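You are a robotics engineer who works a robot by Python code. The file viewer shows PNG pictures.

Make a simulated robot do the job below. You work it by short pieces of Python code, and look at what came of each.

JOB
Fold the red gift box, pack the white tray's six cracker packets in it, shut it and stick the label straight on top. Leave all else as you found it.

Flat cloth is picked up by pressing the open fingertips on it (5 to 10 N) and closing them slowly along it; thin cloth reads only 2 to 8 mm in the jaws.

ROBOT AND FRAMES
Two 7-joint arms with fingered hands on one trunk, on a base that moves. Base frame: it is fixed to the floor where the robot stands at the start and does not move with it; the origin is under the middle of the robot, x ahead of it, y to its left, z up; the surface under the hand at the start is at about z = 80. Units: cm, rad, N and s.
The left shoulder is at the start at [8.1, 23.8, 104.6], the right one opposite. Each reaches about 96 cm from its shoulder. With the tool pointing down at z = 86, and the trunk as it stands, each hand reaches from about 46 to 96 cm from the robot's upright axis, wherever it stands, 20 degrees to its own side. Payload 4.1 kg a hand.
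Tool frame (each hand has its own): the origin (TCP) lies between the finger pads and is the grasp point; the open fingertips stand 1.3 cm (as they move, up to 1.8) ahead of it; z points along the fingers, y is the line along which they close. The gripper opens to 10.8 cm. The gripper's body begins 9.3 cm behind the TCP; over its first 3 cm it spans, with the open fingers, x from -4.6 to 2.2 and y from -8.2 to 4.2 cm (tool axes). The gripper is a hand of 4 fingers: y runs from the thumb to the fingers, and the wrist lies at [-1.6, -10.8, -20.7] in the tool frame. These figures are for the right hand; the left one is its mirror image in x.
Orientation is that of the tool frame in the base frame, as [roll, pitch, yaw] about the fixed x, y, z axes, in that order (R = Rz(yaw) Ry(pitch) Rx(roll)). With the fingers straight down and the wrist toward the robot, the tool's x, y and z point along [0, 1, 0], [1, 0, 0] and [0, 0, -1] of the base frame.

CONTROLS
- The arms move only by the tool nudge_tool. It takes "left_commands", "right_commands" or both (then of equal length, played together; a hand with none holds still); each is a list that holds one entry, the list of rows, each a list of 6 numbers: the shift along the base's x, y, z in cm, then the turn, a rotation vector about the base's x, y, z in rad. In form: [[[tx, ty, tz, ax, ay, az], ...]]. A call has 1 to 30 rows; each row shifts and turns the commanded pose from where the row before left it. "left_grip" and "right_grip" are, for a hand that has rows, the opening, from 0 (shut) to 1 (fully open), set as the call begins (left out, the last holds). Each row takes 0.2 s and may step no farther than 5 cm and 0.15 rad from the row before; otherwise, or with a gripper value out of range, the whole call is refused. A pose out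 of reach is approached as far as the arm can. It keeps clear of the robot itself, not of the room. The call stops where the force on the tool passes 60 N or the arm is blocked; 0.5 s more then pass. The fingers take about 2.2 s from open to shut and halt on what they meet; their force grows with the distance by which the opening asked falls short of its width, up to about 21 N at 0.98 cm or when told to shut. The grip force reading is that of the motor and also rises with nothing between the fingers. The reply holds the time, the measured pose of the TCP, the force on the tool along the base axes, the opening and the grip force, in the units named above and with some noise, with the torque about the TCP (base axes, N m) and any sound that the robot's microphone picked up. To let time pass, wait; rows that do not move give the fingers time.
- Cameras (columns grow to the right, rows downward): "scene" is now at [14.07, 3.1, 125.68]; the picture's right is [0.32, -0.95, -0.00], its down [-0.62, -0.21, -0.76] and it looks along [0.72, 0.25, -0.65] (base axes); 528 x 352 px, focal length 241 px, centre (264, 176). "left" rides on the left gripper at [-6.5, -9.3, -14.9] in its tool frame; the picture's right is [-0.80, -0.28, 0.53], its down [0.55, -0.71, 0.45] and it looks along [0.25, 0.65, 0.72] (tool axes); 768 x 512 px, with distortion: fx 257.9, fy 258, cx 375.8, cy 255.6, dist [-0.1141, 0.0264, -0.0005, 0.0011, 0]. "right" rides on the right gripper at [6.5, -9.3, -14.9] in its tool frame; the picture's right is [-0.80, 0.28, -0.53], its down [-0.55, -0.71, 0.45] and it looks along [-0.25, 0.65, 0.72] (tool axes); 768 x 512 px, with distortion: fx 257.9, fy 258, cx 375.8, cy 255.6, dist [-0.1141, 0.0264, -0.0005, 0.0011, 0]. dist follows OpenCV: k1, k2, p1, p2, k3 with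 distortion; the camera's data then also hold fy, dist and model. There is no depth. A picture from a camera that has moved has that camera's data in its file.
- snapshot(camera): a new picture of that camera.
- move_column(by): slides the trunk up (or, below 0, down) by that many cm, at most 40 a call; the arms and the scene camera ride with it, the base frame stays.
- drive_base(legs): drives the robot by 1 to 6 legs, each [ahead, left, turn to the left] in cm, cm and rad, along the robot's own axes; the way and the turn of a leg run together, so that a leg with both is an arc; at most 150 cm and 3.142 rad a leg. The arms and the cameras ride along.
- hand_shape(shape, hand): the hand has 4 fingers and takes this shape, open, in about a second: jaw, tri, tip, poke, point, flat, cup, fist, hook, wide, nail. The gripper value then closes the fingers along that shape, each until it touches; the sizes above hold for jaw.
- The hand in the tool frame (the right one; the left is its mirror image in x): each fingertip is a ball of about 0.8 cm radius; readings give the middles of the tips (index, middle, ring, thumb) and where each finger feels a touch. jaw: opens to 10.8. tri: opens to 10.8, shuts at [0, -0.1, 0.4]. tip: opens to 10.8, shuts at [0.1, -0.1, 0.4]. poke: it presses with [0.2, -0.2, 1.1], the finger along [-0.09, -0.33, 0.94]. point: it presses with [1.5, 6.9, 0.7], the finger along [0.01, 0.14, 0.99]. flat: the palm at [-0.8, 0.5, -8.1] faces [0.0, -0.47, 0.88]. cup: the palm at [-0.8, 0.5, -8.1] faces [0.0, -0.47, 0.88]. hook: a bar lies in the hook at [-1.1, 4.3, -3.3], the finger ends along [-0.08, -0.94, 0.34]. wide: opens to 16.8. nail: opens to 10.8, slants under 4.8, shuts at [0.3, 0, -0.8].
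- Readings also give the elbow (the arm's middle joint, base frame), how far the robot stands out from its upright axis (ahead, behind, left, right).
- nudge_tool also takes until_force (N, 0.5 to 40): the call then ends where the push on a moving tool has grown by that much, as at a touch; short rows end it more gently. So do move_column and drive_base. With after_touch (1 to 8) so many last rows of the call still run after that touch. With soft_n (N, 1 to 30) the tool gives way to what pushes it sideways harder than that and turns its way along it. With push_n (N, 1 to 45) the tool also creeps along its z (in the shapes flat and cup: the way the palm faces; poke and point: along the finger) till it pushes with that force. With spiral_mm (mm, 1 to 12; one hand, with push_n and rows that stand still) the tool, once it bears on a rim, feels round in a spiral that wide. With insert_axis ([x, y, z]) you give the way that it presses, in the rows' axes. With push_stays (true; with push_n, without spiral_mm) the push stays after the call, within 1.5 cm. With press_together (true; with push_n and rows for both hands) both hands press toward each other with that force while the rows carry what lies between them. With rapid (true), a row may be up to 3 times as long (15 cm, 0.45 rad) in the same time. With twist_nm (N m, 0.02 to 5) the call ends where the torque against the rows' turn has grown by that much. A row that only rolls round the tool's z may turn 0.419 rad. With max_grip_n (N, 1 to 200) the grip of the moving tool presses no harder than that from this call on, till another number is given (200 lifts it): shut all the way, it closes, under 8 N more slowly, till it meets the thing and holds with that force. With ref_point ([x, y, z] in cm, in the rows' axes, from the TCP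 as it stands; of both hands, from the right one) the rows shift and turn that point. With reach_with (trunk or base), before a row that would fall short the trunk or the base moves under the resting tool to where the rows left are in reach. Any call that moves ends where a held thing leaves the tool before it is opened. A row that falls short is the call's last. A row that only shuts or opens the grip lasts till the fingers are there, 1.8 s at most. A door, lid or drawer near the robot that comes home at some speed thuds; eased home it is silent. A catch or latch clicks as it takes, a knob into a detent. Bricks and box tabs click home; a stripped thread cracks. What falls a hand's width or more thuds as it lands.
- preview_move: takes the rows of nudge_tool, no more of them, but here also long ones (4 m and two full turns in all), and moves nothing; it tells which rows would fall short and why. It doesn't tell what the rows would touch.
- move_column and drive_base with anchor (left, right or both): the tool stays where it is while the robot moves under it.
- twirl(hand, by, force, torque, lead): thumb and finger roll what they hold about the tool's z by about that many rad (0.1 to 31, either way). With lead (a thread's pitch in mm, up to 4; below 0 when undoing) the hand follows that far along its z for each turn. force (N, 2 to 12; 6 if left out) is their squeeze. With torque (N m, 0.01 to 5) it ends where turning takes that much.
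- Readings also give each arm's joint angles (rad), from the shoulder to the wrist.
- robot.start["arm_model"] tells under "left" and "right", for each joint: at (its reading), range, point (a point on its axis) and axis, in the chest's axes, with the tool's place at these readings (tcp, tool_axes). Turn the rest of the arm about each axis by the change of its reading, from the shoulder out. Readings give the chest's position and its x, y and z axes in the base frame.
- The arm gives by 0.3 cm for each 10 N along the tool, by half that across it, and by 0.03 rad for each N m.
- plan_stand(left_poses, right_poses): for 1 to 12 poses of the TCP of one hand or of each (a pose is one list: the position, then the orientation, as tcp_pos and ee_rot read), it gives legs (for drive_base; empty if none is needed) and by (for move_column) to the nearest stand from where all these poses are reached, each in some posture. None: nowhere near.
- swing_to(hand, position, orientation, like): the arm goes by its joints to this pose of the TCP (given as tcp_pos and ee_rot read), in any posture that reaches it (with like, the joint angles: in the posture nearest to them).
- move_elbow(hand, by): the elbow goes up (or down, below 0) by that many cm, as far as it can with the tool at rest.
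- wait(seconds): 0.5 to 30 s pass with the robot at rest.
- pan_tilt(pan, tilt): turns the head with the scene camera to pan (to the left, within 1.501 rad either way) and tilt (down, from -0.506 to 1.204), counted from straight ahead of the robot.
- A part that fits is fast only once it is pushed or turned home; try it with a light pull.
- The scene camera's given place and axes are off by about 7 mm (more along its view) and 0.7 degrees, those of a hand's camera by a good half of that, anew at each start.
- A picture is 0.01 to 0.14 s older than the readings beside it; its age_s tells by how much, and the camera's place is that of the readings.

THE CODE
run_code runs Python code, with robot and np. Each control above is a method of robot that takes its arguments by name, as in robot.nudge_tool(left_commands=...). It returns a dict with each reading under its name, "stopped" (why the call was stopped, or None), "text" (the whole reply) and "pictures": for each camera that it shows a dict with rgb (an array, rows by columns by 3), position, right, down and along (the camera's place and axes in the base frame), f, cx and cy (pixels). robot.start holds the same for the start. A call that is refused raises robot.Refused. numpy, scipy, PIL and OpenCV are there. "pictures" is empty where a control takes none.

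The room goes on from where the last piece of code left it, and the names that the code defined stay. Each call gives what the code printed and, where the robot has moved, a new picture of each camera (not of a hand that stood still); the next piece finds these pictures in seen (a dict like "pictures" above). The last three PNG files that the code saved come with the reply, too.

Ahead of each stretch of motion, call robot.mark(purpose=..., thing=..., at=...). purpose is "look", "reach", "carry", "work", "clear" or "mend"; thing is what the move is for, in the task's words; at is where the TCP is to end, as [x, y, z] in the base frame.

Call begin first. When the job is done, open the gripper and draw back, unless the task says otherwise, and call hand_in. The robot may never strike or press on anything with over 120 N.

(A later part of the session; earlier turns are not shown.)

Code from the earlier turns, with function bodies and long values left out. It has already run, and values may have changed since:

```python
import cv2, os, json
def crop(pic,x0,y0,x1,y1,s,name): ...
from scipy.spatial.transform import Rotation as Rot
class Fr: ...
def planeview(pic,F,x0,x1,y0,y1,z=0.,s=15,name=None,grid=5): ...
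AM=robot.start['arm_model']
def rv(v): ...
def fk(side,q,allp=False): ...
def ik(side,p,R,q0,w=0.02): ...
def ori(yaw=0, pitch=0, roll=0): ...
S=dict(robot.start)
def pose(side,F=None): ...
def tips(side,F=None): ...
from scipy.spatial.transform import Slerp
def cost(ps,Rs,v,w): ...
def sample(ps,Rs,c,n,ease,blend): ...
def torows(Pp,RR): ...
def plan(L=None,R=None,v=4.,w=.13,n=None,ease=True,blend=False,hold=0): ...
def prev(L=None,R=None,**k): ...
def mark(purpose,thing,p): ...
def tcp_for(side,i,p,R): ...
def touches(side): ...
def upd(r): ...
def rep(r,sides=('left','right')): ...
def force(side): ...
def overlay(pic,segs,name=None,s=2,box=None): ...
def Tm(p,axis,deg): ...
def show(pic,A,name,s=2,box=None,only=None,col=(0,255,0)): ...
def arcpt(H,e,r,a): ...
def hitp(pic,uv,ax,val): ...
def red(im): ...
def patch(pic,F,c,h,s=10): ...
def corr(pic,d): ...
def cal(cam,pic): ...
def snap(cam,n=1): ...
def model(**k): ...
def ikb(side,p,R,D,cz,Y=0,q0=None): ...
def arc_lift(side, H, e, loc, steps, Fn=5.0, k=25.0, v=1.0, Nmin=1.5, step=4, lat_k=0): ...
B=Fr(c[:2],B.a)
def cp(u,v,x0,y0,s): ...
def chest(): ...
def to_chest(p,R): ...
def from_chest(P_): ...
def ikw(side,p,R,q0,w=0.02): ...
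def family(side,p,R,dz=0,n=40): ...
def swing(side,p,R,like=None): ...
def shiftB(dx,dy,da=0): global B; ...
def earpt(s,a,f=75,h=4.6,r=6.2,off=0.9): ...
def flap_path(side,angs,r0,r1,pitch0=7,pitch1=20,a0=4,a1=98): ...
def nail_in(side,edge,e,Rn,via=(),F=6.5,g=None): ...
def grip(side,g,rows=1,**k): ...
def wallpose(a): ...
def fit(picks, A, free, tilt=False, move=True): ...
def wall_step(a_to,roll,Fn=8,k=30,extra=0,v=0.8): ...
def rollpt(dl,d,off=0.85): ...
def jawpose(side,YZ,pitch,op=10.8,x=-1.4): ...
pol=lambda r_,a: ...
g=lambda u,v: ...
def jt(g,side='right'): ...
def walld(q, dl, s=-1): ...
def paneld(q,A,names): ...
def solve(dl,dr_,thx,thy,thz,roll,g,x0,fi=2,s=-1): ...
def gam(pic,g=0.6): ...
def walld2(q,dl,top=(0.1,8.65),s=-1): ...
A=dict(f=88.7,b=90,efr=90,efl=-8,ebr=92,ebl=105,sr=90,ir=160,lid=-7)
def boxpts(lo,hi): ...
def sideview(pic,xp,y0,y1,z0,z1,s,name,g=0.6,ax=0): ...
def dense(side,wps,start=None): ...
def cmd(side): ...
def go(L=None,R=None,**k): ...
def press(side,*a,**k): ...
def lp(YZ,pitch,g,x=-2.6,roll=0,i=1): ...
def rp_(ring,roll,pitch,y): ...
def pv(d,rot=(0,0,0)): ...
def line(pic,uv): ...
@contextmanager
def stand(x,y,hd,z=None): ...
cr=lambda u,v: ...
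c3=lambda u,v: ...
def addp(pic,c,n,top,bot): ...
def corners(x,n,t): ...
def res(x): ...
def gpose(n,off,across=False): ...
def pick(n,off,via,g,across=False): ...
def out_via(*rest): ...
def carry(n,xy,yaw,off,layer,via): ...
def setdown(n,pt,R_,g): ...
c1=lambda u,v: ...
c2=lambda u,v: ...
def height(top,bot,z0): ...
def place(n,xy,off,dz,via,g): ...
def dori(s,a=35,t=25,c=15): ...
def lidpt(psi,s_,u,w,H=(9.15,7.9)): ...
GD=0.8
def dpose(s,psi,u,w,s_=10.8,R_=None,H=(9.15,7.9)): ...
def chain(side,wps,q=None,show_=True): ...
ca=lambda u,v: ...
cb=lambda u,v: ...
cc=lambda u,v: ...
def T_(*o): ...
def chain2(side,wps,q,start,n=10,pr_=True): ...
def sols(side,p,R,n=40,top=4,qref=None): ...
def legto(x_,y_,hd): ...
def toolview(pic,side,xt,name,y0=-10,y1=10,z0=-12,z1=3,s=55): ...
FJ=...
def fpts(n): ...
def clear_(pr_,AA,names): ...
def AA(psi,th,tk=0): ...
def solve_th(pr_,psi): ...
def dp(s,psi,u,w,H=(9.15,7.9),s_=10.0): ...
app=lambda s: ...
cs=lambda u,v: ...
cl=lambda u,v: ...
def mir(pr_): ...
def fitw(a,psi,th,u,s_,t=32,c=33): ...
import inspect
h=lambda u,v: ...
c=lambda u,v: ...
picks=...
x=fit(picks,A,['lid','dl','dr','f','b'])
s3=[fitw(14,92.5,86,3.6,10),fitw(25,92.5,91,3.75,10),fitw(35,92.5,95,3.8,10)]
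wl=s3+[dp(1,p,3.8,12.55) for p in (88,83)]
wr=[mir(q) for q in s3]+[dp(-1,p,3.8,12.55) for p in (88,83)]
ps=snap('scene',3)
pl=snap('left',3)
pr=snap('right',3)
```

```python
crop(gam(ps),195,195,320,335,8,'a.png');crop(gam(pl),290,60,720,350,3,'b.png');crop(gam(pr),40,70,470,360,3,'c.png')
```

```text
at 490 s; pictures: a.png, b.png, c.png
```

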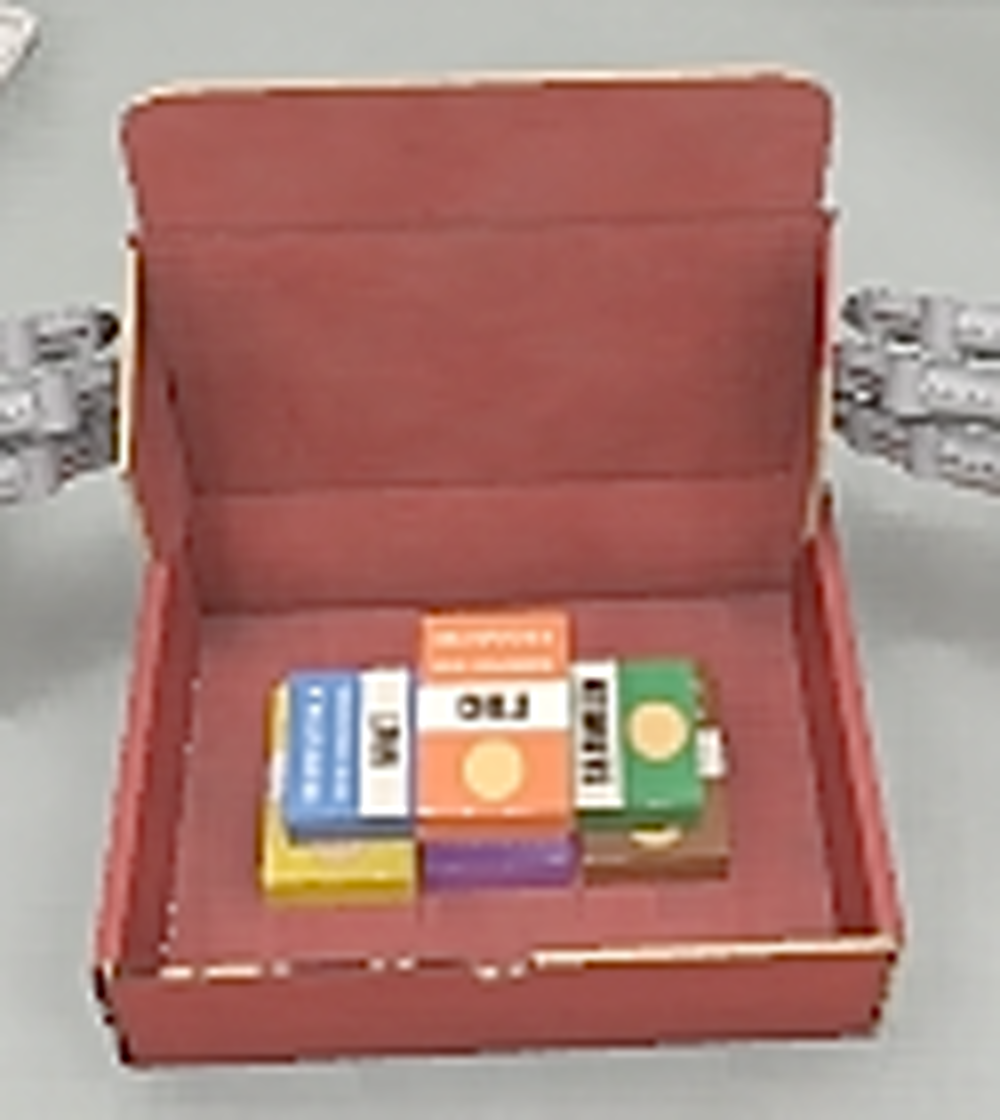

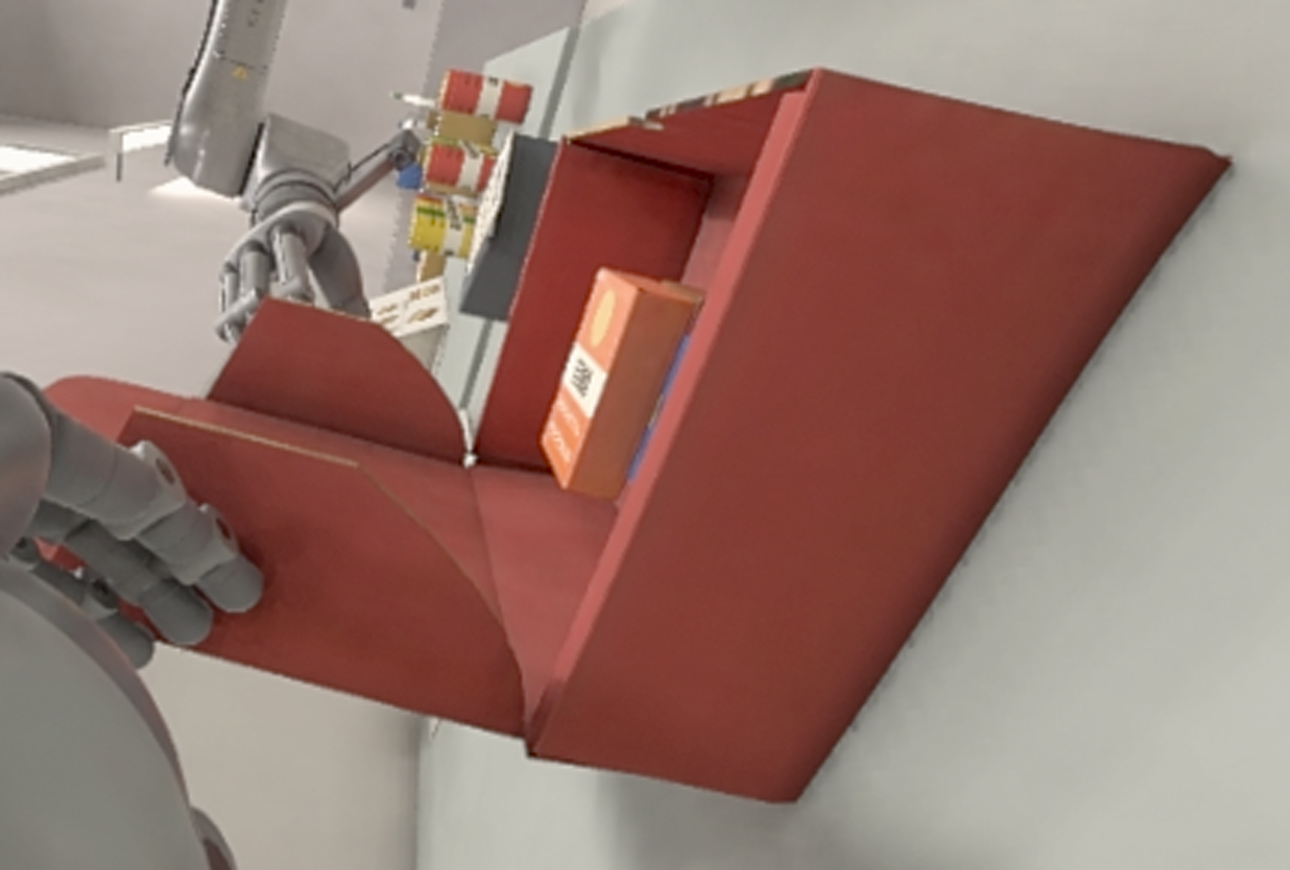

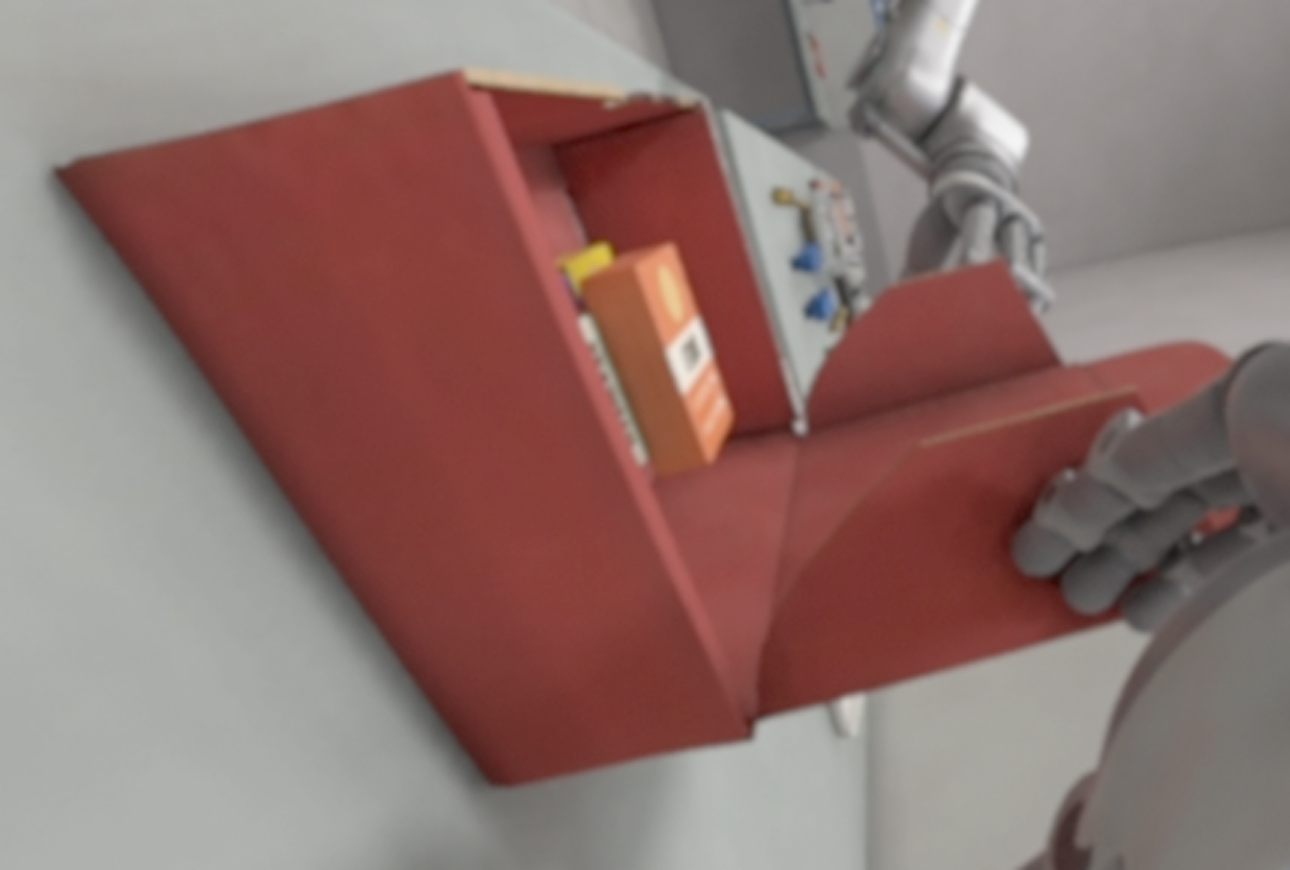

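```python
c=lambda u,v:cp(u,v,195,195,8);cl=lambda u,v:cp(u,v,290,60,3);cr=lambda u,v:cp(u,v,40,70,3)
picks=[(ps,c(128,1066),'base',3),(ps,c(878,1034),'base',0),(ps,c(104,970),'front',5),(ps,c(898,938),'front',1),
(ps,c(132,238),'lid',2),(ps,c(836,212),'lid',1),
(pl,cl(815,75),'sl',1),(pl,cl(535,752),'sl',2),(pl,cl(565,138),'front',1),(pl,cl(1226,160),'base',3),(pl,cl(795,798),'base',2),
(pl,cl(268,297),'dr',4),(pl,cl(372,322),'dr',3),(pl,cl(135,410),'dl',4),(pl,cl(358,463),'dl',3),(pl,cl(470,466),'lid',0),(pl,cl(527,735),'lid',3),
(pr,cr(462,74),'sr',1),(pr,cr(750,736),'sr',2),(pr,cr(703,102),'front',5),(pr,cr(58,172),'base',0),(pr,cr(498,784),'base',1),
(pr,cr(1003,260),'dl',4),(pr,cr(890,287),'dl',3),(pr,cr(1136,390),'dr',4),(pr,cr(918,445),'dr',3),(pr,cr(800,434),'lid',3),(pr,cr(755,718),'lid',0)]
x=fit(picks,A,['lid','dl','dr','f','b'])
```

```text
shift [-1.05 -0.12] turn 0.47 z 0.00 tilt [-0.  0.] {'lid': np.float64(7.0), 'dl': np.float64(92.9), 'dr': np.float64(101.6), 'f': np.float64(89.6), 'b': np.float64(85.3)}
[[0.3, -0.6], [-0.6, -0.6], [-0.0, -0.1], [-0.8, -0.2], [-0.6, -0.7], [-0.1, -0.1], [0.7, -1.9], [-0.9, -2.2], [0.0, -1.4], [0.5, 0.8], [-1.4, 0.8], [-1.4, -1.3], [1.8, -0.2], [-1.5, -1.8], [-1.5, -0.6], [-0.1, 0.3], [-0.4, 0.9], [-1.1, 0.7], [-1.9, -1.1], [0.3, 0.6], [0.0, 0.7], [-2.4, 0.6], [-0.0, -0.4], [0.3, -0.1], [-1.2, 0.3], [0.6, 0.2], [-0.1, 1.1], [-1.6, 1.8]]
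at 490 s; pictures: none, as the robot has not moved
```

```python
shiftB(x[0],x[1],np.degrees(x[2]));A.update(lid=7,f=89.5,b=85.3,dl=93,dr=101)
M=model(**A);H=(M['lid'][0][0],M['lid'][0][2]);print(H)
def lidco(p,psi,H):
    a=np.radians(psi);dx=H[0]-p[0];dz=p[2]-H[1]
    return round(dx*np.cos(a)+dz*np.sin(a),2),round(dx*np.sin(a)-dz*np.cos(a),2),round(p[1],2)
for s in ('left','right'):
    pc,Rc=cmd(s)
    print(s,'meas',lidco(tips(s)[0],87.7,H),'cmd',lidco(pc+Rc@jt(GD,s)[0],87.7,H),np.round(pc,2),np.round(pose(s)[0],2))
```

```text
(np.float64(9.010104504904662), np.float64(7.9030838255245515))
left meas (np.float64(9.69), np.float64(3.16), np.float64(12.81)) cmd (np.float64(9.6), np.float64(3.32), np.float64(12.63)) [ 6.81 17.28 15.79] [ 6.95 17.5  15.72]
right meas (np.float64(9.84), np.float64(3.64), np.float64(-12.52)) cmd (np.float64(9.61), np.float64(3.52), np.float64(-12.47)) [  6.53 -17.15  15.79] [  6.49 -17.31  15.92]
at 490 s; pictures: none, as the robot has not moved
```

```python
H=(9.0,7.9)
arc=lambda s,ps_:[dp(s,p,3.5,12.55,H,9.6) for p in ps_]
prev(L=arc(1,range(82,29,-4)),R=arc(-1,range(82,29,-4)),v=1.2)
for p in (62,45,30):
    q=dp(1,p,3.5,12.55,H,9.6);print(p,np.round(q[0],2),{k:float(v[0]) for k,v in clear_(q,AA(p,96),['dl','sl','lid']).items()},np.round(q[0]+q[1]@[-6.5,-9.3,-14.9],1),np.round(q[0]+q[1]@[1.6,-10.8,-20.7],1))
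r=go(L=arc(1,(82,77,72,67,62)),R=arc(-1,(82,77,72,67,62)),v=0.8,w=0.07,m=('work','lid of the gift box','left'))
ps=snap('scene',3);pl=snap('left',3);pr=snap('right',3)
A.update(dl=96,dr=96,lid=180-85.3-62)
show(ps,A,'a.png',5,(150,160,370,340));show(pl,A,'b.png',2);show(pr,A,'c.png',2)
```

```text
11 rows: every row is in reach
left fingertips at the last pose, as now bent (base frame): [[64.6, 31.5, 89.6], [66.1, 32.1, 90.3], [67.4, 33.0, 91.3], [64.5, 40.7, 85.0]]
right fingertips at the last pose, as now bent (base frame): [[69.7, 7.1, 89.7], [71.4, 7.0, 90.4], [72.9, 6.8, 91.5], [73.4, -1.5, 85.0]]
62 [ 2.65 17.21 12.98] {'index': 0.04, 'middle': 0.1, 'ring': 0.42} [-9.8 31.1 14.4] [-6.4 36.8 22. ]
45 [ 0.8  17.21 10.34] {'index': 0.04, 'middle': 0.09, 'ring': 0.41} [-11.4  31.1  13. ] [-7.3 36.8 20.3]
30 [-0.17 17.21  7.71] {'index': 0.04, 'middle': 0.06, 'ring': 0.45} [-12.1  31.1  11.4] [-7.4 36.8 18.3]
t 491.8 stopped: None
left p [ 2.79 17.3  12.99] F [-1.3  2.  -0.4] T [-0.03 -0.   -0.06] open 8.68 ff 0.0 q [ 0.28  1.13 -1.06  1.87  0.06  0.38  0.07]
   tips [[1.47, 12.55, 14.88], [2.94, 13.01, 15.71], [4.17, 13.42, 17.1], [4.26, 21.6, 10.65]] touch [None, [2.5, 12.1, 16.7], None, None]
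right p [  2.62 -17.23  12.95] F [-0.3 -2.3  1.4] T [ 0.05 -0.01  0.  ] open 8.96 ff 0.1 q [ 0.3   1.04 -0.72  1.98  2.27 -0.42 -2.01]
   tips [[1.5, -12.43, 14.67], [2.87, -12.96, 15.79], [4.0, -13.32, 17.25], [4.03, -21.51, 10.48]] touch [None, [2.62, -12.06, 15.71], None, None]
at 492 s; pictures: scene, right, left, a.png, b.png, c.png
```

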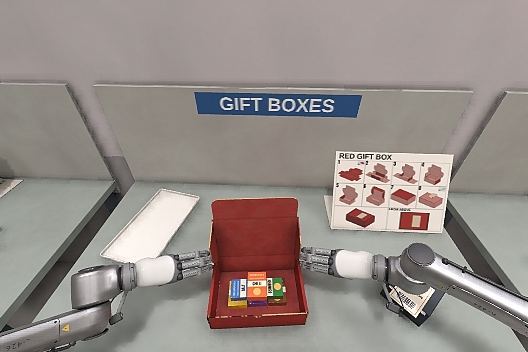

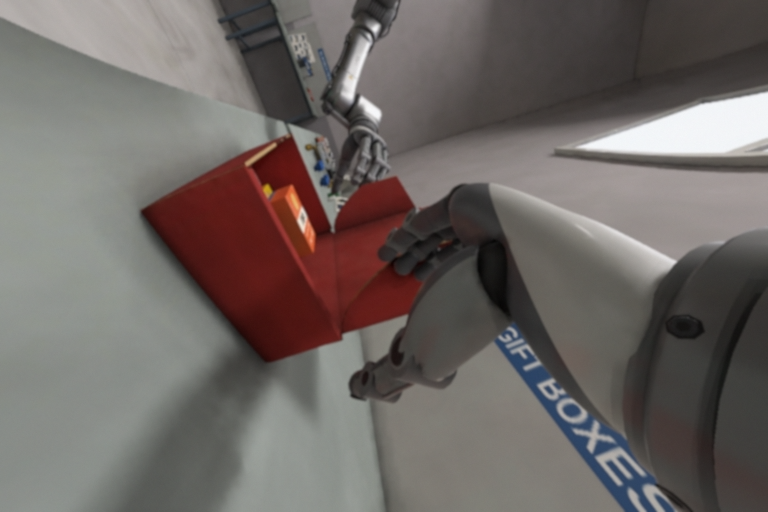

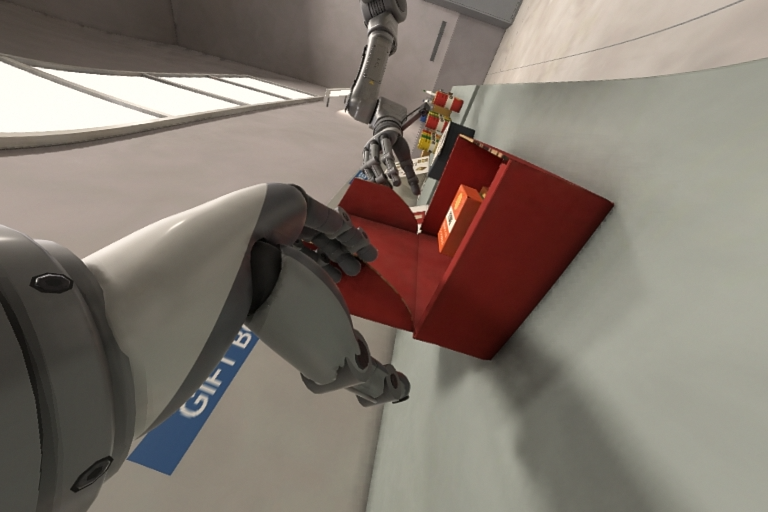

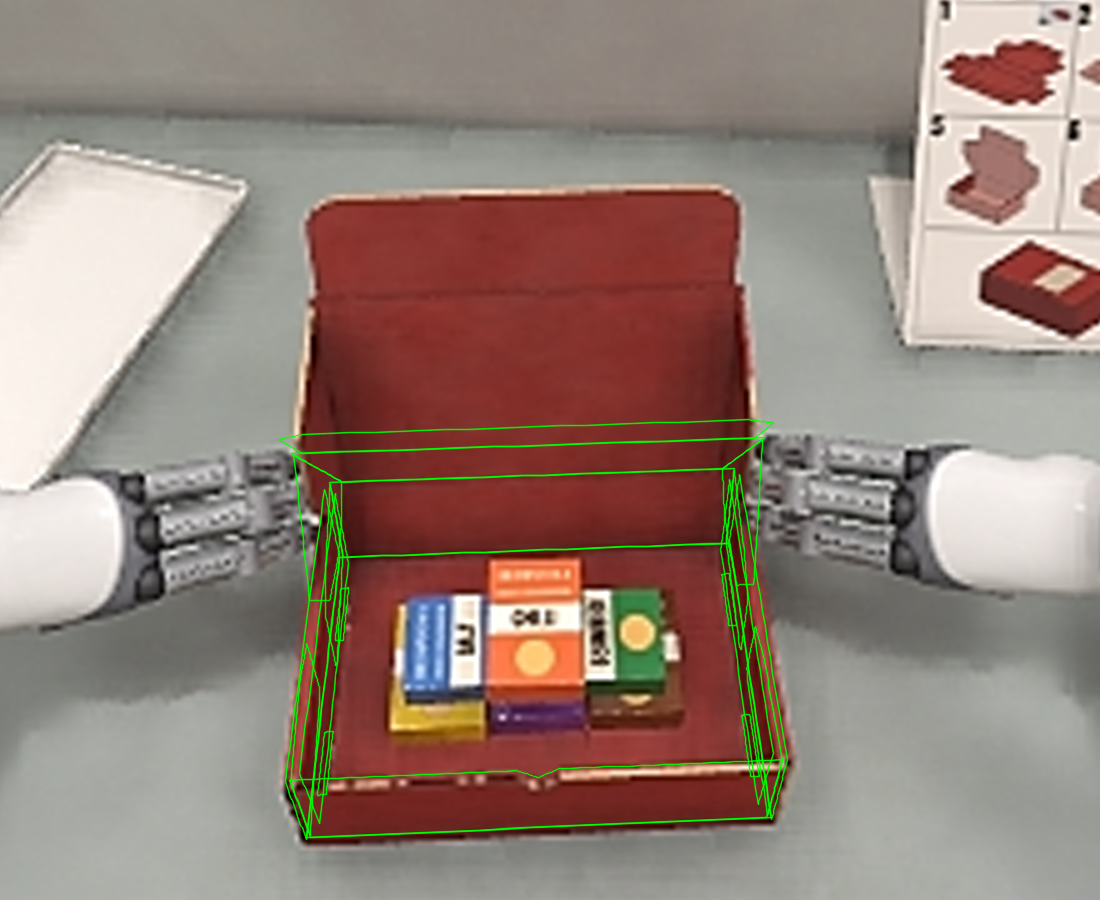

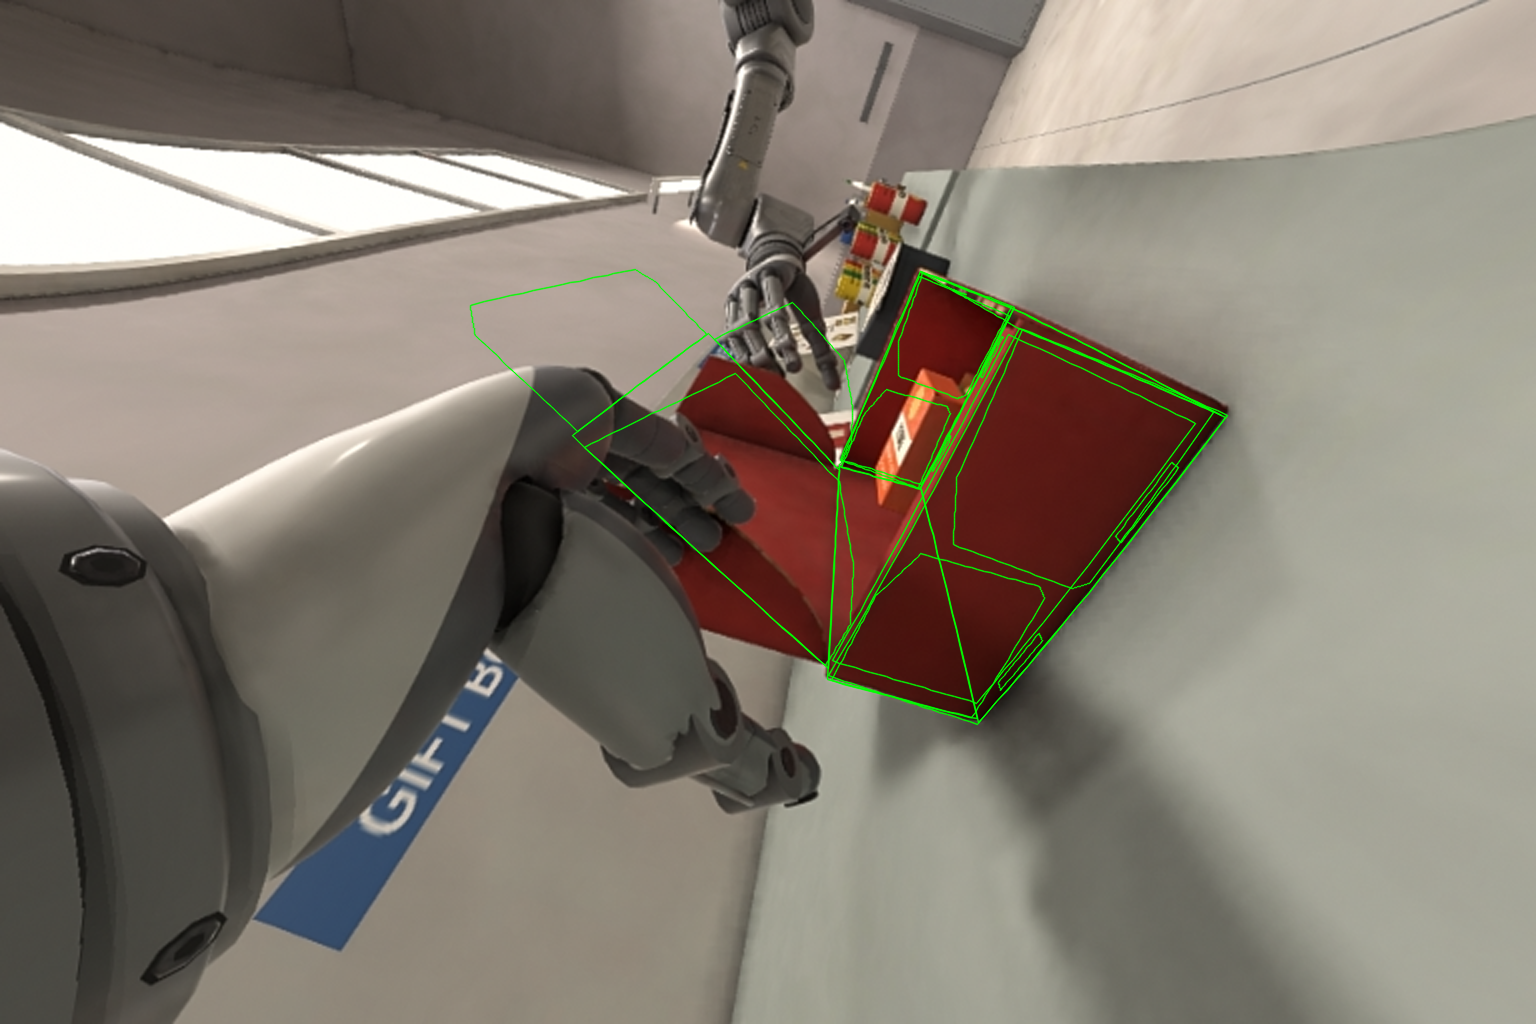

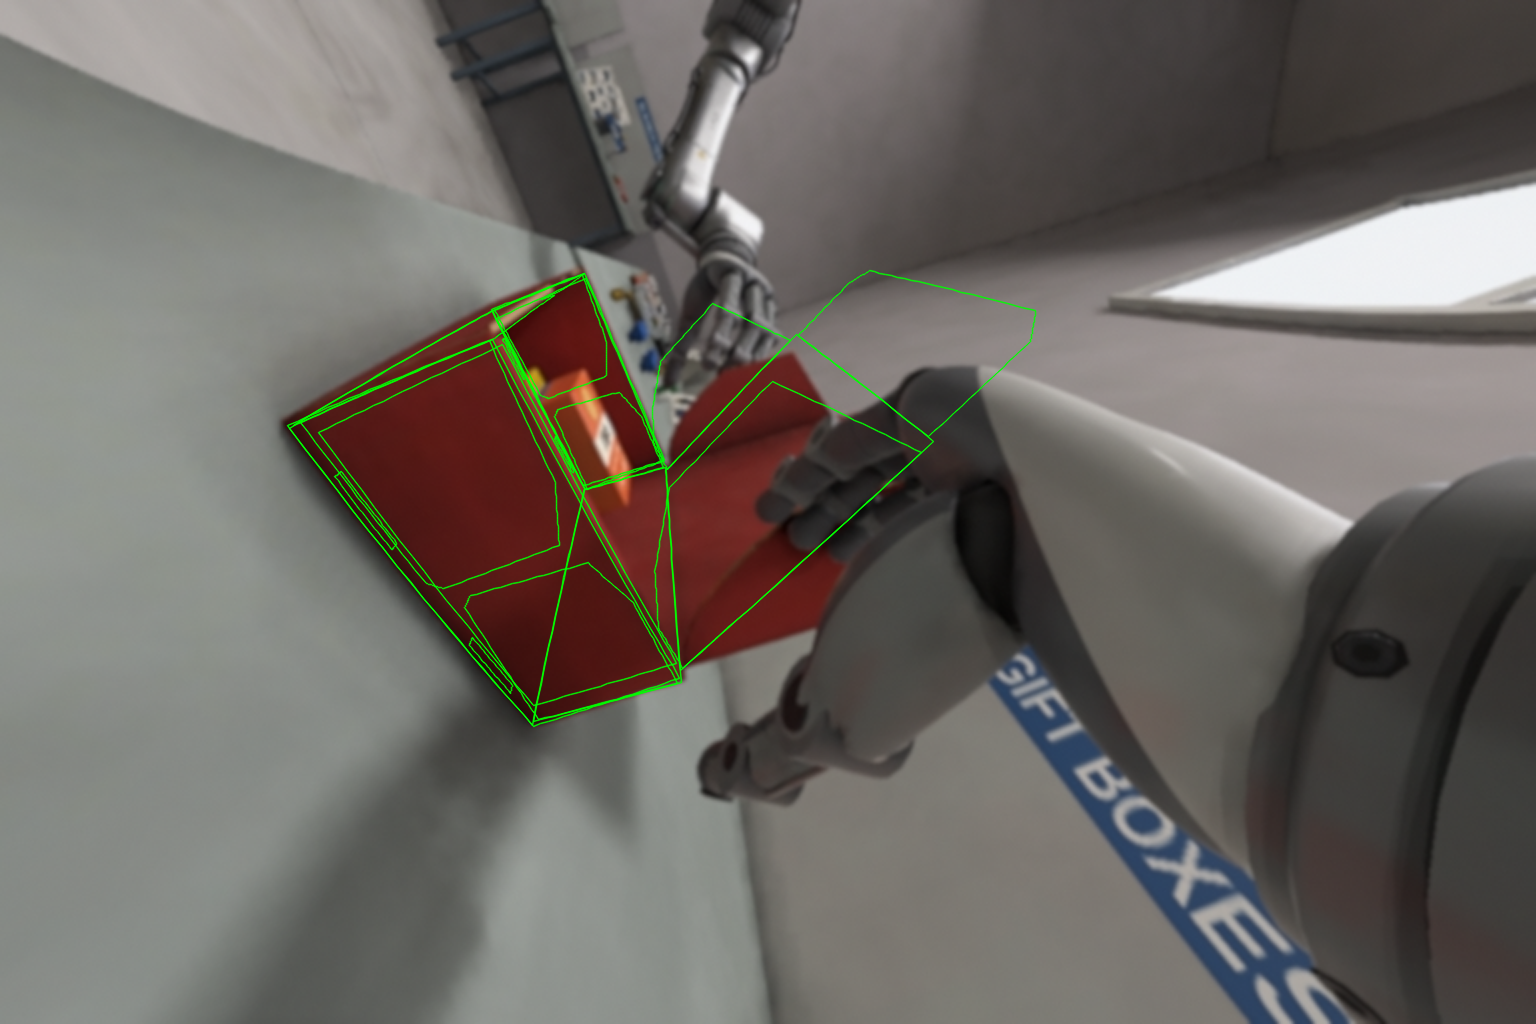

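```python
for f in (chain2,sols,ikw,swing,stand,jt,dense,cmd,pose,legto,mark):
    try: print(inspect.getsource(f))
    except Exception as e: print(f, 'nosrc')
print([k for k in S.keys()])
print(np.round(B.b(S['chest']),1) if 'chest' in S else '')
print(S['text'][-1500:] if 'text' in S else '')
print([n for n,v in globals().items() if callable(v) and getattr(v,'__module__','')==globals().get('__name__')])
```

```text
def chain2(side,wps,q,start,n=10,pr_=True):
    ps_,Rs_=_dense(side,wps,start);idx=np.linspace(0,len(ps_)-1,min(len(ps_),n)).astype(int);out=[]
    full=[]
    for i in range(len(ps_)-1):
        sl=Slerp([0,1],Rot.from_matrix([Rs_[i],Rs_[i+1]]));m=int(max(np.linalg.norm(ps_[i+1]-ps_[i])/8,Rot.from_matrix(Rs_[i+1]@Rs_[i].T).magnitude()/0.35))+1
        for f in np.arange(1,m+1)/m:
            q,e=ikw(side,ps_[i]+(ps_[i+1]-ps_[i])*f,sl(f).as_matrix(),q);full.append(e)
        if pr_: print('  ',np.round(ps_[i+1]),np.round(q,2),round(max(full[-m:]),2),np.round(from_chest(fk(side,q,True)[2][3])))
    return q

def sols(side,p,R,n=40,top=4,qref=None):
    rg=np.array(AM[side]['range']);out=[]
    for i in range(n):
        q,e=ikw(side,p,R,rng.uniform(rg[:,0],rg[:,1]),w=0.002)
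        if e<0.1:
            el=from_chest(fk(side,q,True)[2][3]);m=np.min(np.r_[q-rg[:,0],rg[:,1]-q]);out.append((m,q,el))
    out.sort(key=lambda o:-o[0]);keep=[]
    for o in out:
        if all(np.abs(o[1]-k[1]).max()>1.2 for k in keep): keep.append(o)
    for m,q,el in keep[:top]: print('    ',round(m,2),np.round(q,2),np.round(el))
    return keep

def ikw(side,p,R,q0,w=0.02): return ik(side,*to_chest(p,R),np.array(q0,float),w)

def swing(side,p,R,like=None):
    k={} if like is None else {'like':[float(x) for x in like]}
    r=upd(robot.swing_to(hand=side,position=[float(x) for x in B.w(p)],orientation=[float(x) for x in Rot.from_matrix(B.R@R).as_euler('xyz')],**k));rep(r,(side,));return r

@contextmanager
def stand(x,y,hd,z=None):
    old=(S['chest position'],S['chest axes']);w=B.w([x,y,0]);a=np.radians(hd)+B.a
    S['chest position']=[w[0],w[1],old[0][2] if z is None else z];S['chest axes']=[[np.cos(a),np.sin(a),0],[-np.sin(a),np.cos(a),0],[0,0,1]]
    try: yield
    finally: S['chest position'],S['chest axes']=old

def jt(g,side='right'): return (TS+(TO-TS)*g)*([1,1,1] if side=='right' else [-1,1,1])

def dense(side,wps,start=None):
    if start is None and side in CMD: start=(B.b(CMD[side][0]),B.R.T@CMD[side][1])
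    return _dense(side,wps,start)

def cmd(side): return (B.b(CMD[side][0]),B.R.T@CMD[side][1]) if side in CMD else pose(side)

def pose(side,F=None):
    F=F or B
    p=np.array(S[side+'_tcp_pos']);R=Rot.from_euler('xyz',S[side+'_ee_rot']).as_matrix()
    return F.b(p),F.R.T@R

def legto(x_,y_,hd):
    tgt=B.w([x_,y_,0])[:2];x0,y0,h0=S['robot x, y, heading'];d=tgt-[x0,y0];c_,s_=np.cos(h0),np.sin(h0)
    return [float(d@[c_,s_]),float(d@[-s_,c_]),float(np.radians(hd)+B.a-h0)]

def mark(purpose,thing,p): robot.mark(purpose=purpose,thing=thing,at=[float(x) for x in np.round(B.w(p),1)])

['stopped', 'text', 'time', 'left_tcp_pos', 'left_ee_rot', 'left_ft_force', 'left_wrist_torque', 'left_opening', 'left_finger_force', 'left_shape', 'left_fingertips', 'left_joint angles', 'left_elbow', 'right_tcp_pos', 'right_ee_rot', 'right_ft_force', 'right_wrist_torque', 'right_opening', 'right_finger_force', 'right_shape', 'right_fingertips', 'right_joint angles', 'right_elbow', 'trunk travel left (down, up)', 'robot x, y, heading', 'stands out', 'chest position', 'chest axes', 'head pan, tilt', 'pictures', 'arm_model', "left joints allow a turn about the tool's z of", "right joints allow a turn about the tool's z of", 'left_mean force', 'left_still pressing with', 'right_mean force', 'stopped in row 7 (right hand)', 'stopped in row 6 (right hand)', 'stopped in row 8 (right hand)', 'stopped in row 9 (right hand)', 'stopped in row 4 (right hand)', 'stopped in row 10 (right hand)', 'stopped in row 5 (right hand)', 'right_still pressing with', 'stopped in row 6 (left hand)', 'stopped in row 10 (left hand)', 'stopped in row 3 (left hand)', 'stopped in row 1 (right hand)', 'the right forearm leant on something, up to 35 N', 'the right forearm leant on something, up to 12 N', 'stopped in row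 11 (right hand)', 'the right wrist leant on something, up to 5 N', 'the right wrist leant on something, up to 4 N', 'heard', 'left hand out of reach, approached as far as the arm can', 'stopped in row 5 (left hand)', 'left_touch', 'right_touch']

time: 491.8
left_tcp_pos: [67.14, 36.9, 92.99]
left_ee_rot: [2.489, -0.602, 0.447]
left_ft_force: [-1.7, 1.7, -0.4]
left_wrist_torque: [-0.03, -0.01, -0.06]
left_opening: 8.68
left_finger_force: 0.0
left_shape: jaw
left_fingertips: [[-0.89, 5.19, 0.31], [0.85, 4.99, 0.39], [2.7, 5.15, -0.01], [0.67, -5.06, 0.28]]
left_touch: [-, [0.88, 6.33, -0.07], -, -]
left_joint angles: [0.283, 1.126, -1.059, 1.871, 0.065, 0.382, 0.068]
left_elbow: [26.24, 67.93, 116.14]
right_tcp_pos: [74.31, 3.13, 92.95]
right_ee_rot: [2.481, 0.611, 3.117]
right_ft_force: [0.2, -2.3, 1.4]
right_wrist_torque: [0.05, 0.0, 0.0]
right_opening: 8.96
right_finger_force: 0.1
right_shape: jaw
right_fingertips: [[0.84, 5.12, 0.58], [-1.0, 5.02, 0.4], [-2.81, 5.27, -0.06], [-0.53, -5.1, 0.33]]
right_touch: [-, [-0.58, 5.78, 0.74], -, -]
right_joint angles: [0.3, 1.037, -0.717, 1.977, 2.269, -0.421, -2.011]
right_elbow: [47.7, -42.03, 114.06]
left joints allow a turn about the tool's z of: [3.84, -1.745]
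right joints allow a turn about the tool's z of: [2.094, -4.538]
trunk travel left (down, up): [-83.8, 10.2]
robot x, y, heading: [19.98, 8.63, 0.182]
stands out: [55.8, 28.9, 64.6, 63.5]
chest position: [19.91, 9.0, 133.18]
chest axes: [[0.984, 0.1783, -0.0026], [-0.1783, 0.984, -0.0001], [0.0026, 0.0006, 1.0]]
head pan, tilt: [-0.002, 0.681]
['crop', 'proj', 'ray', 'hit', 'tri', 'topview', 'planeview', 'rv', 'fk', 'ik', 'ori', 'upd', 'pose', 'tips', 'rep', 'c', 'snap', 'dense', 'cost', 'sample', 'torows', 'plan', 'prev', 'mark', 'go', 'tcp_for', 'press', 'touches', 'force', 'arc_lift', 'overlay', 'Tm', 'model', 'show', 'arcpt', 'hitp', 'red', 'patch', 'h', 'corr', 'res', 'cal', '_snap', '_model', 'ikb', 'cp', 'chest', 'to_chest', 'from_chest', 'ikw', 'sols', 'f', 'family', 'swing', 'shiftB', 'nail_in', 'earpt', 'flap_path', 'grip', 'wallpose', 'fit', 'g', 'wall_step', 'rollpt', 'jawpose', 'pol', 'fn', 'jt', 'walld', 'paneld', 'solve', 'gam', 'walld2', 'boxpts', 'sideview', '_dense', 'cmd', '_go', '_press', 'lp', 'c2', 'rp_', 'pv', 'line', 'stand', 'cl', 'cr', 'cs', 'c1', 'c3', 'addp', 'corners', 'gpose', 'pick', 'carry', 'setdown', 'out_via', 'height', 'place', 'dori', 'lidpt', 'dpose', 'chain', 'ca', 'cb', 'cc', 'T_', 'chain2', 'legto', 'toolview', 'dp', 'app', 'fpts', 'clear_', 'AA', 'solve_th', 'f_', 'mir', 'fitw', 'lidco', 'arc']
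at 492 s; pictures: none, as the robot has not moved
```

```python
print(np.round(B.b(S['chest position']),1),np.degrees(B.a),np.round(AM['left']['range'],2).tolist())
def crpose(phi,tk,g=0.0,C=(9.4,24.35),y=3,d=1.3,yaw=0):
    a=np.radians(tk);t=np.array([-np.sin(a),0,np.cos(a)]);n=np.array([-np.cos(a),0,-np.sin(a)])
    R_=rv([0,-np.radians(phi),0])@ori(yaw,0,0)
    return (np.array([C[0],y,C[1]])+d*t+0.92*n-R_@jt(g,'left')[3],R_)
def bori(s,al,t):
    al,t=np.radians(al),np.radians(t)
    y=np.array([np.cos(al),-s*np.sin(al),0]);z=np.array([-np.sin(al)*np.cos(t),-s*np.cos(al)*np.cos(t),-np.sin(t)])
    return np.c_[np.cross(y,z),y,z]
qL=np.array(S['left_joint angles']);qR=np.array(S['right_joint angles'])
up=(np.array([9.4,3,34.]),ori(0,5,0))
print('left');q=chain2('left',[(pose('left')[0]+[0,6,3],pose('left')[1]),(np.array([7,17,34.]),ori(-20,15,0)),up,crpose(17,0),crpose(40,23),crpose(62,45),crpose(85,68)],qL,pose('left'))
for s,side,q0 in ((1,'left',qL),(-1,'right',qR)):
  for al,t in ((15,45),(15,60),(10,30)):
    print(side,al,t)
    R_=bori(s,al,t);R2=rv([0,np.radians(-50),0])@R_
    chain2(side,[(np.array([8,s*22,20.]),R_),(np.array([7.5,s*11.5,20.]),R_),(np.array([-1,s*11.5,13.]),R2)],q0,pose(side))
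```

```text
[-49.3   0.1  53.2] 12.269183827992043 [[-1.15, 2.97], [-0.4, 2.57], [-2.57, 2.57], [0.03, 2.51], [-2.86, 2.86], [-2.01, 2.01], [-3.0, 3.0]]
left
   [ 3. 23. 16.] [ 0.28  1.26 -1.03  1.85  0.1   0.52  0.11] 0.0 [-32.  59.  41.]
   [ 7. 17. 34.] [ 0.62  1.06 -0.71  2.47  0.51 -1.33  1.03] 0.0 [-21.  53.  40.]
   [ 9.  3. 34.] [ 1.04  0.61 -1.    2.22  0.55 -1.88  1.48] 0.0 [-6. 36. 41.]
   [ 9.  3. 26.] [ 0.9   0.62 -1.24  2.19  0.09 -1.73  1.54] 0.0 [-10.  38.  35.]
   [ 9.  3. 26.] [ 0.84  0.61 -1.47  2.13 -0.47 -1.71  1.68] 0.0 [-12.  38.  33.]
   [ 8.  3. 26.] [ 0.81  0.58 -1.63  1.92 -0.92 -1.74  1.85] 0.0 [-13.  37.  31.]
   [ 8.  3. 25.] [ 0.81  0.51 -1.73  1.6  -1.26 -1.86  2.03] 0.0 [-13.  35.  30.]
left 15 45
   [ 8. 22. 20.] [ 1.08  1.37 -1.76  1.98  0.93  0.11  1.33] 0.0 [-21.  56.  54.]
   [ 8. 12. 20.] [ 0.79  1.18 -1.32  2.05  0.66 -0.25  1.54] 0.0 [-20.  54.  44.]
   [-1. 12. 13.] [-0.17  0.63 -0.6   1.92 -0.21  0.17  0.93] 0.0 [-45.  45.  21.]
left 15 60
   [ 8. 22. 20.] [ 0.6   1.29 -1.    2.11  0.99 -0.52  1.02] 0.0 [-25.  58.  45.]
   [ 8. 12. 20.] [ 0.62  1.05 -0.99  2.15  0.72 -0.76  1.25] 0.0 [-21.  53.  38.]
   [-1. 12. 13.] [-0.27  0.46 -0.53  2.   -0.39 -0.04  0.79] 0.0 [-50.  39.  19.]
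left 10 30
   [ 8. 22. 20.] [ 0.84  1.34 -1.57  1.88  0.8   0.31  1.57] 0.0 [-23.  57.  49.]
   [ 8. 12. 20.] [ 0.58  1.12 -1.16  1.99  0.7  -0.08  1.56] 0.0 [-23.  55.  40.]
   [-1. 12. 13.] [-0.05  0.75 -0.75  1.82  0.18  0.44  0.83] 0.0 [-40.  48.  24.]
right 15 45
   [  8. -22.  20.] [ 1.31  1.24 -1.75  1.83  2.83 -0.17 -0.39] 0.0 [-19. -55.  57.]
   [  8. -12.  20.] [ 1.47  1.04 -1.91  1.94  2.83  0.12 -0.26] 0.0 [-12. -49.  58.]
   [ -1. -12.  13.] [ 0.83  1.04 -1.79  2.14  1.81  0.89 -0.56] 0.0 [-21. -53.  41.]
right 15 60
   [  8. -22.  20.] [ 1.71  1.11 -2.22  1.95  2.83  0.12 -0.34] 0.0 [-14. -49.  65.]
   [  8. -12.  20.] [ 1.85  0.8  -2.34  2.02  2.83  0.38 -0.08] 0.0 [ -8. -38.  68.]
   [ -1. -12.  13.] [ 1.27  0.73 -2.35  2.22  2.19  1.56 -0.72] 0.0 [ -8. -42.  47.]
right 10 30
   [  8. -22.  20.] [ 0.89  1.25 -1.28  1.76  2.83 -0.31 -0.36] 0.0 [-23. -57.  48.]
   [  8. -12.  20.] [ 1.07  1.11 -1.47  1.88  2.83 -0.02 -0.3 ] 0.0 [-17. -53.  49.]
   [ -1. -12.  13.] [ 0.48  1.   -1.42  1.95  1.2   0.67  0.06] 0.0 [-29. -54.  34.]
at 492 s; pictures: none, as the robot has not moved
```

```python
def handpts(g,side):
    T=jt(g,'left');P=[]
    for i,n in enumerate(FJ):
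        J=np.array(FJ[n]);m=J[3];v0=J[0]-m;v1=T[i]-m
        da=np.arctan2(v1[1],v1[2])-np.arctan2(v0[1],v0[2])
        for q in fpts(n): P.append((n,m+rv([-da,0,0])@(q-m),0.9))
    th=[T[3],T[3]*[1,0.75,0]+[0,-1.9,-2.3],np.array([0.3,-5,-6.]),np.array([0.5,-4.5,-10])];rr=[0.9,1.0,1.4,2.0]
    for i in range(3):
        for f in np.linspace(0,1,5)[:-1]: P.append(('thumb',th[i]+(th[i+1]-th[i])*f,rr[i]+(rr[i+1]-rr[i])*f))
    for f in np.linspace(0,1,6): P.append(('body',np.array([1.2,-1.2,-11.5])*(1-f)+np.array([1.6,-10.8,-20.7])*f,3.6))
    P.append(('cam',np.array([-6.5,-9.3,-14.9]),2.5))
    mm=np.array([1,1,1] if side=='left' else [-1,1,1])
    return [(n,q*mm,r_) for n,q,r_ in P]
def panels(A_,names):
    M=model(**A_);out=[]
    for n in names:
        pl_=M[n];c_=pl_.mean(0);u,s_,vt=np.linalg.svd(pl_-c_);out.append((n,c_,vt,((pl_-c_)@vt[:2].T).astype(np.float32)*100))
    return out
def hclear(side,pr_,g,PN):
    p_,R_=pr_;out={}
    for n,q,r_ in handpts(g,side):
        q=p_+R_@q;best=(q[2]-r_,'table')
        for nm,c_,vt,p2 in PN:
            w=(q-c_)@vt.T;dd=-cv2.pointPolygonTest(p2,(float(w[0]*100),float(w[1]*100)),True)/100
            d=np.hypot(max(dd,0),w[2])-r_
            if d<best[0]: best=(d,nm)
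        if n not in out or best[0]<out[n][0]: out[n]=(round(float(best[0]),2),best[1])
    return out
ALLP=['front','back','lid','tuck','sl','sr','il','ir','dl','dr']
def pathclear(side,wps,g0,g1,A_,start=None,n=14,names=ALLP):
    PN=panels(A_,names);st=start or cmd(side);W=[st]+list(wps);k=0
    for i in range(len(W)-1):
        sl=Slerp([0,1],Rot.from_matrix([W[i][1],W[i+1][1]]));best={}
        for f in np.linspace(0,1,6)[1:]:
            g=g0+(g1-g0)*min(1,(i+f)/max(1,len(W)-2))
            for a,b in hclear(side,(W[i][0]+(W[i+1][0]-W[i][0])*f,sl(f).as_matrix()),g,PN).items():
                if a not in best or b[0]<best[a][0]: best[a]=b
        print(' ',np.round(W[i+1][0],1),best)
def mid(R1,R2,f): return Slerp([0,1],Rot.from_matrix([R1,R2]))(f).as_matrix()
A47=dict(AA(91,47))
pL,RL=cmd('left');pR,RR=cmd('right')
Rup=ori(0,5,0);RB={1:bori(1,15,40),-1:bori(-1,15,40)}
wl=[(pL+[1.5,7.5,1.5],RL),(np.array([7,22,29.]),mid(RL,Rup,0.55)),(np.array([9.2,13,35.]),mid(RL,Rup,0.85)),(np.array([9.4,5,35.]),Rup)]
wr=[(pR+[1.5,-7.5,1.5],RR),(np.array([7.,-25,18.]),mid(RR,RB[-1],0.5)),(np.array([10.,-22,20.]),RB[-1])]
pathclear('left',wl,0.8,0.35,A47);pathclear('right',wr,0.8,0.4,A47)
prev(L=wl,R=wr)
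```

```text
[ 4.2 24.7 14.5] {'index': (1.01, 'dl'), 'middle': (0.07, 'dl'), 'ring': (-0.87, 'dl'), 'thumb': (6.46, 'dl'), 'body': (7.63, 'dl'), 'cam': (12.18, 'table')}
  [ 7. 22. 29.] {'index': (2.39, 'dl'), 'middle': (2.94, 'dl'), 'ring': (4.31, 'dl'), 'thumb': (8.12, 'dl'), 'body': (11.51, 'dl'), 'cam': (17.38, 'table')}
  [ 9.2 13.  35. ] {'index': (3.15, 'tuck'), 'middle': (4.46, 'tuck'), 'ring': (5.92, 'tuck'), 'thumb': (4.38, 'tuck'), 'body': (11.69, 'tuck'), 'cam': (18.08, 'tuck')}
  [ 9.4  5.  35. ] {'index': (2.92, 'tuck'), 'middle': (3.04, 'tuck'), 'ring': (3.21, 'tuck'), 'thumb': (3.05, 'tuck'), 'body': (11.31, 'tuck'), 'cam': (17.96, 'tuck')}
  [  4.2 -24.7  14.5] {'index': (1.01, 'dr'), 'middle': (-0.01, 'dr'), 'ring': (-0.85, 'dr'), 'thumb': (6.41, 'dr'), 'body': (7.63, 'dr'), 'cam': (12.18, 'table')}
  [  7. -25.  18.] {'index': (3.41, 'dr'), 'middle': (3.85, 'dr'), 'ring': (5.08, 'dr'), 'thumb': (9.33, 'dr'), 'body': (12.04, 'dr'), 'cam': (15.41, 'table')}
  [ 10. -22.  20.] {'index': (6.02, 'dr'), 'middle': (7.8, 'dr'), 'ring': (9.56, 'dr'), 'thumb': (5.71, 'dr'), 'body': (13.13, 'dr'), 'cam': (17.17, 'dr')}
17 rows: every row is in reach
left fingertips at the last pose, as now bent (base frame): [[81.7, 26.6, 114.9], [81.1, 28.3, 114.9], [80.8, 30.1, 115.3], [71.3, 25.9, 114.1]]
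right fingertips at the last pose, as now bent (base frame): [[86.6, 3.2, 100.3], [87.1, 2.1, 98.9], [88.0, 0.9, 97.8], [78.1, -2.4, 99.3]]
at 492 s; pictures: scene
```

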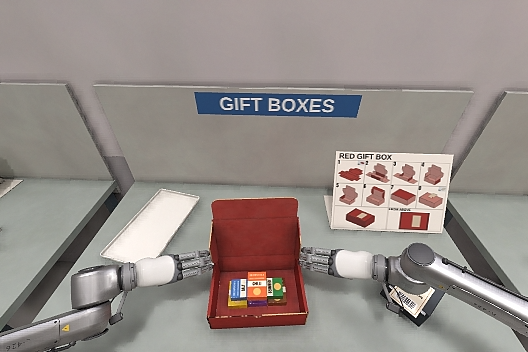

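```python
wl[0]=(pL+[2,7.5,1.5],RL);wr[0]=(pR+[2,-7.5,1.5],RR)
r=go(L=wl,R=wr,lg=0.35,rg=0.42,v=3.5,w=0.12,m=('mend','tuck flap and lid of the gift box','left'))
ps=snap('scene',3);pl=snap('left',3);pr=snap('right',3)
A.update(A47)
show(ps,A,'a.png',5,(150,120,370,340));show(pl,A,'b.png',2);show(pr,A,'c.png',2)
```

```text
t 496.9 stopped: None
left p [ 9.63  4.95 34.85] F [-0.2 -0.5 -0.4] T [-0.   -0.01  0.  ] open 3.78 ff 0.0 q [ 0.98  0.6  -0.9   2.26  0.52 -1.94  1.38]
   tips [[12.24, 4.08, 34.58], [12.23, 5.89, 34.77], [12.47, 7.78, 35.15], [6.89, 5.13, 34.23]] touch None
right p [  9.97 -21.98  19.93] F [-0.3  0.2 -1.1] T [ 0.01 -0.02  0.01] open 4.44 ff 0.2 q [ 1.03  1.25 -1.4   1.82  2.42 -0.27 -0.05]
   tips [[12.62, -20.27, 20.27], [12.95, -21.48, 18.97], [13.38, -22.82, 17.95], [6.89, -22.78, 19.49]] touch None
at 497 s; pictures: scene, right, left, a.png, b.png, c.png
```

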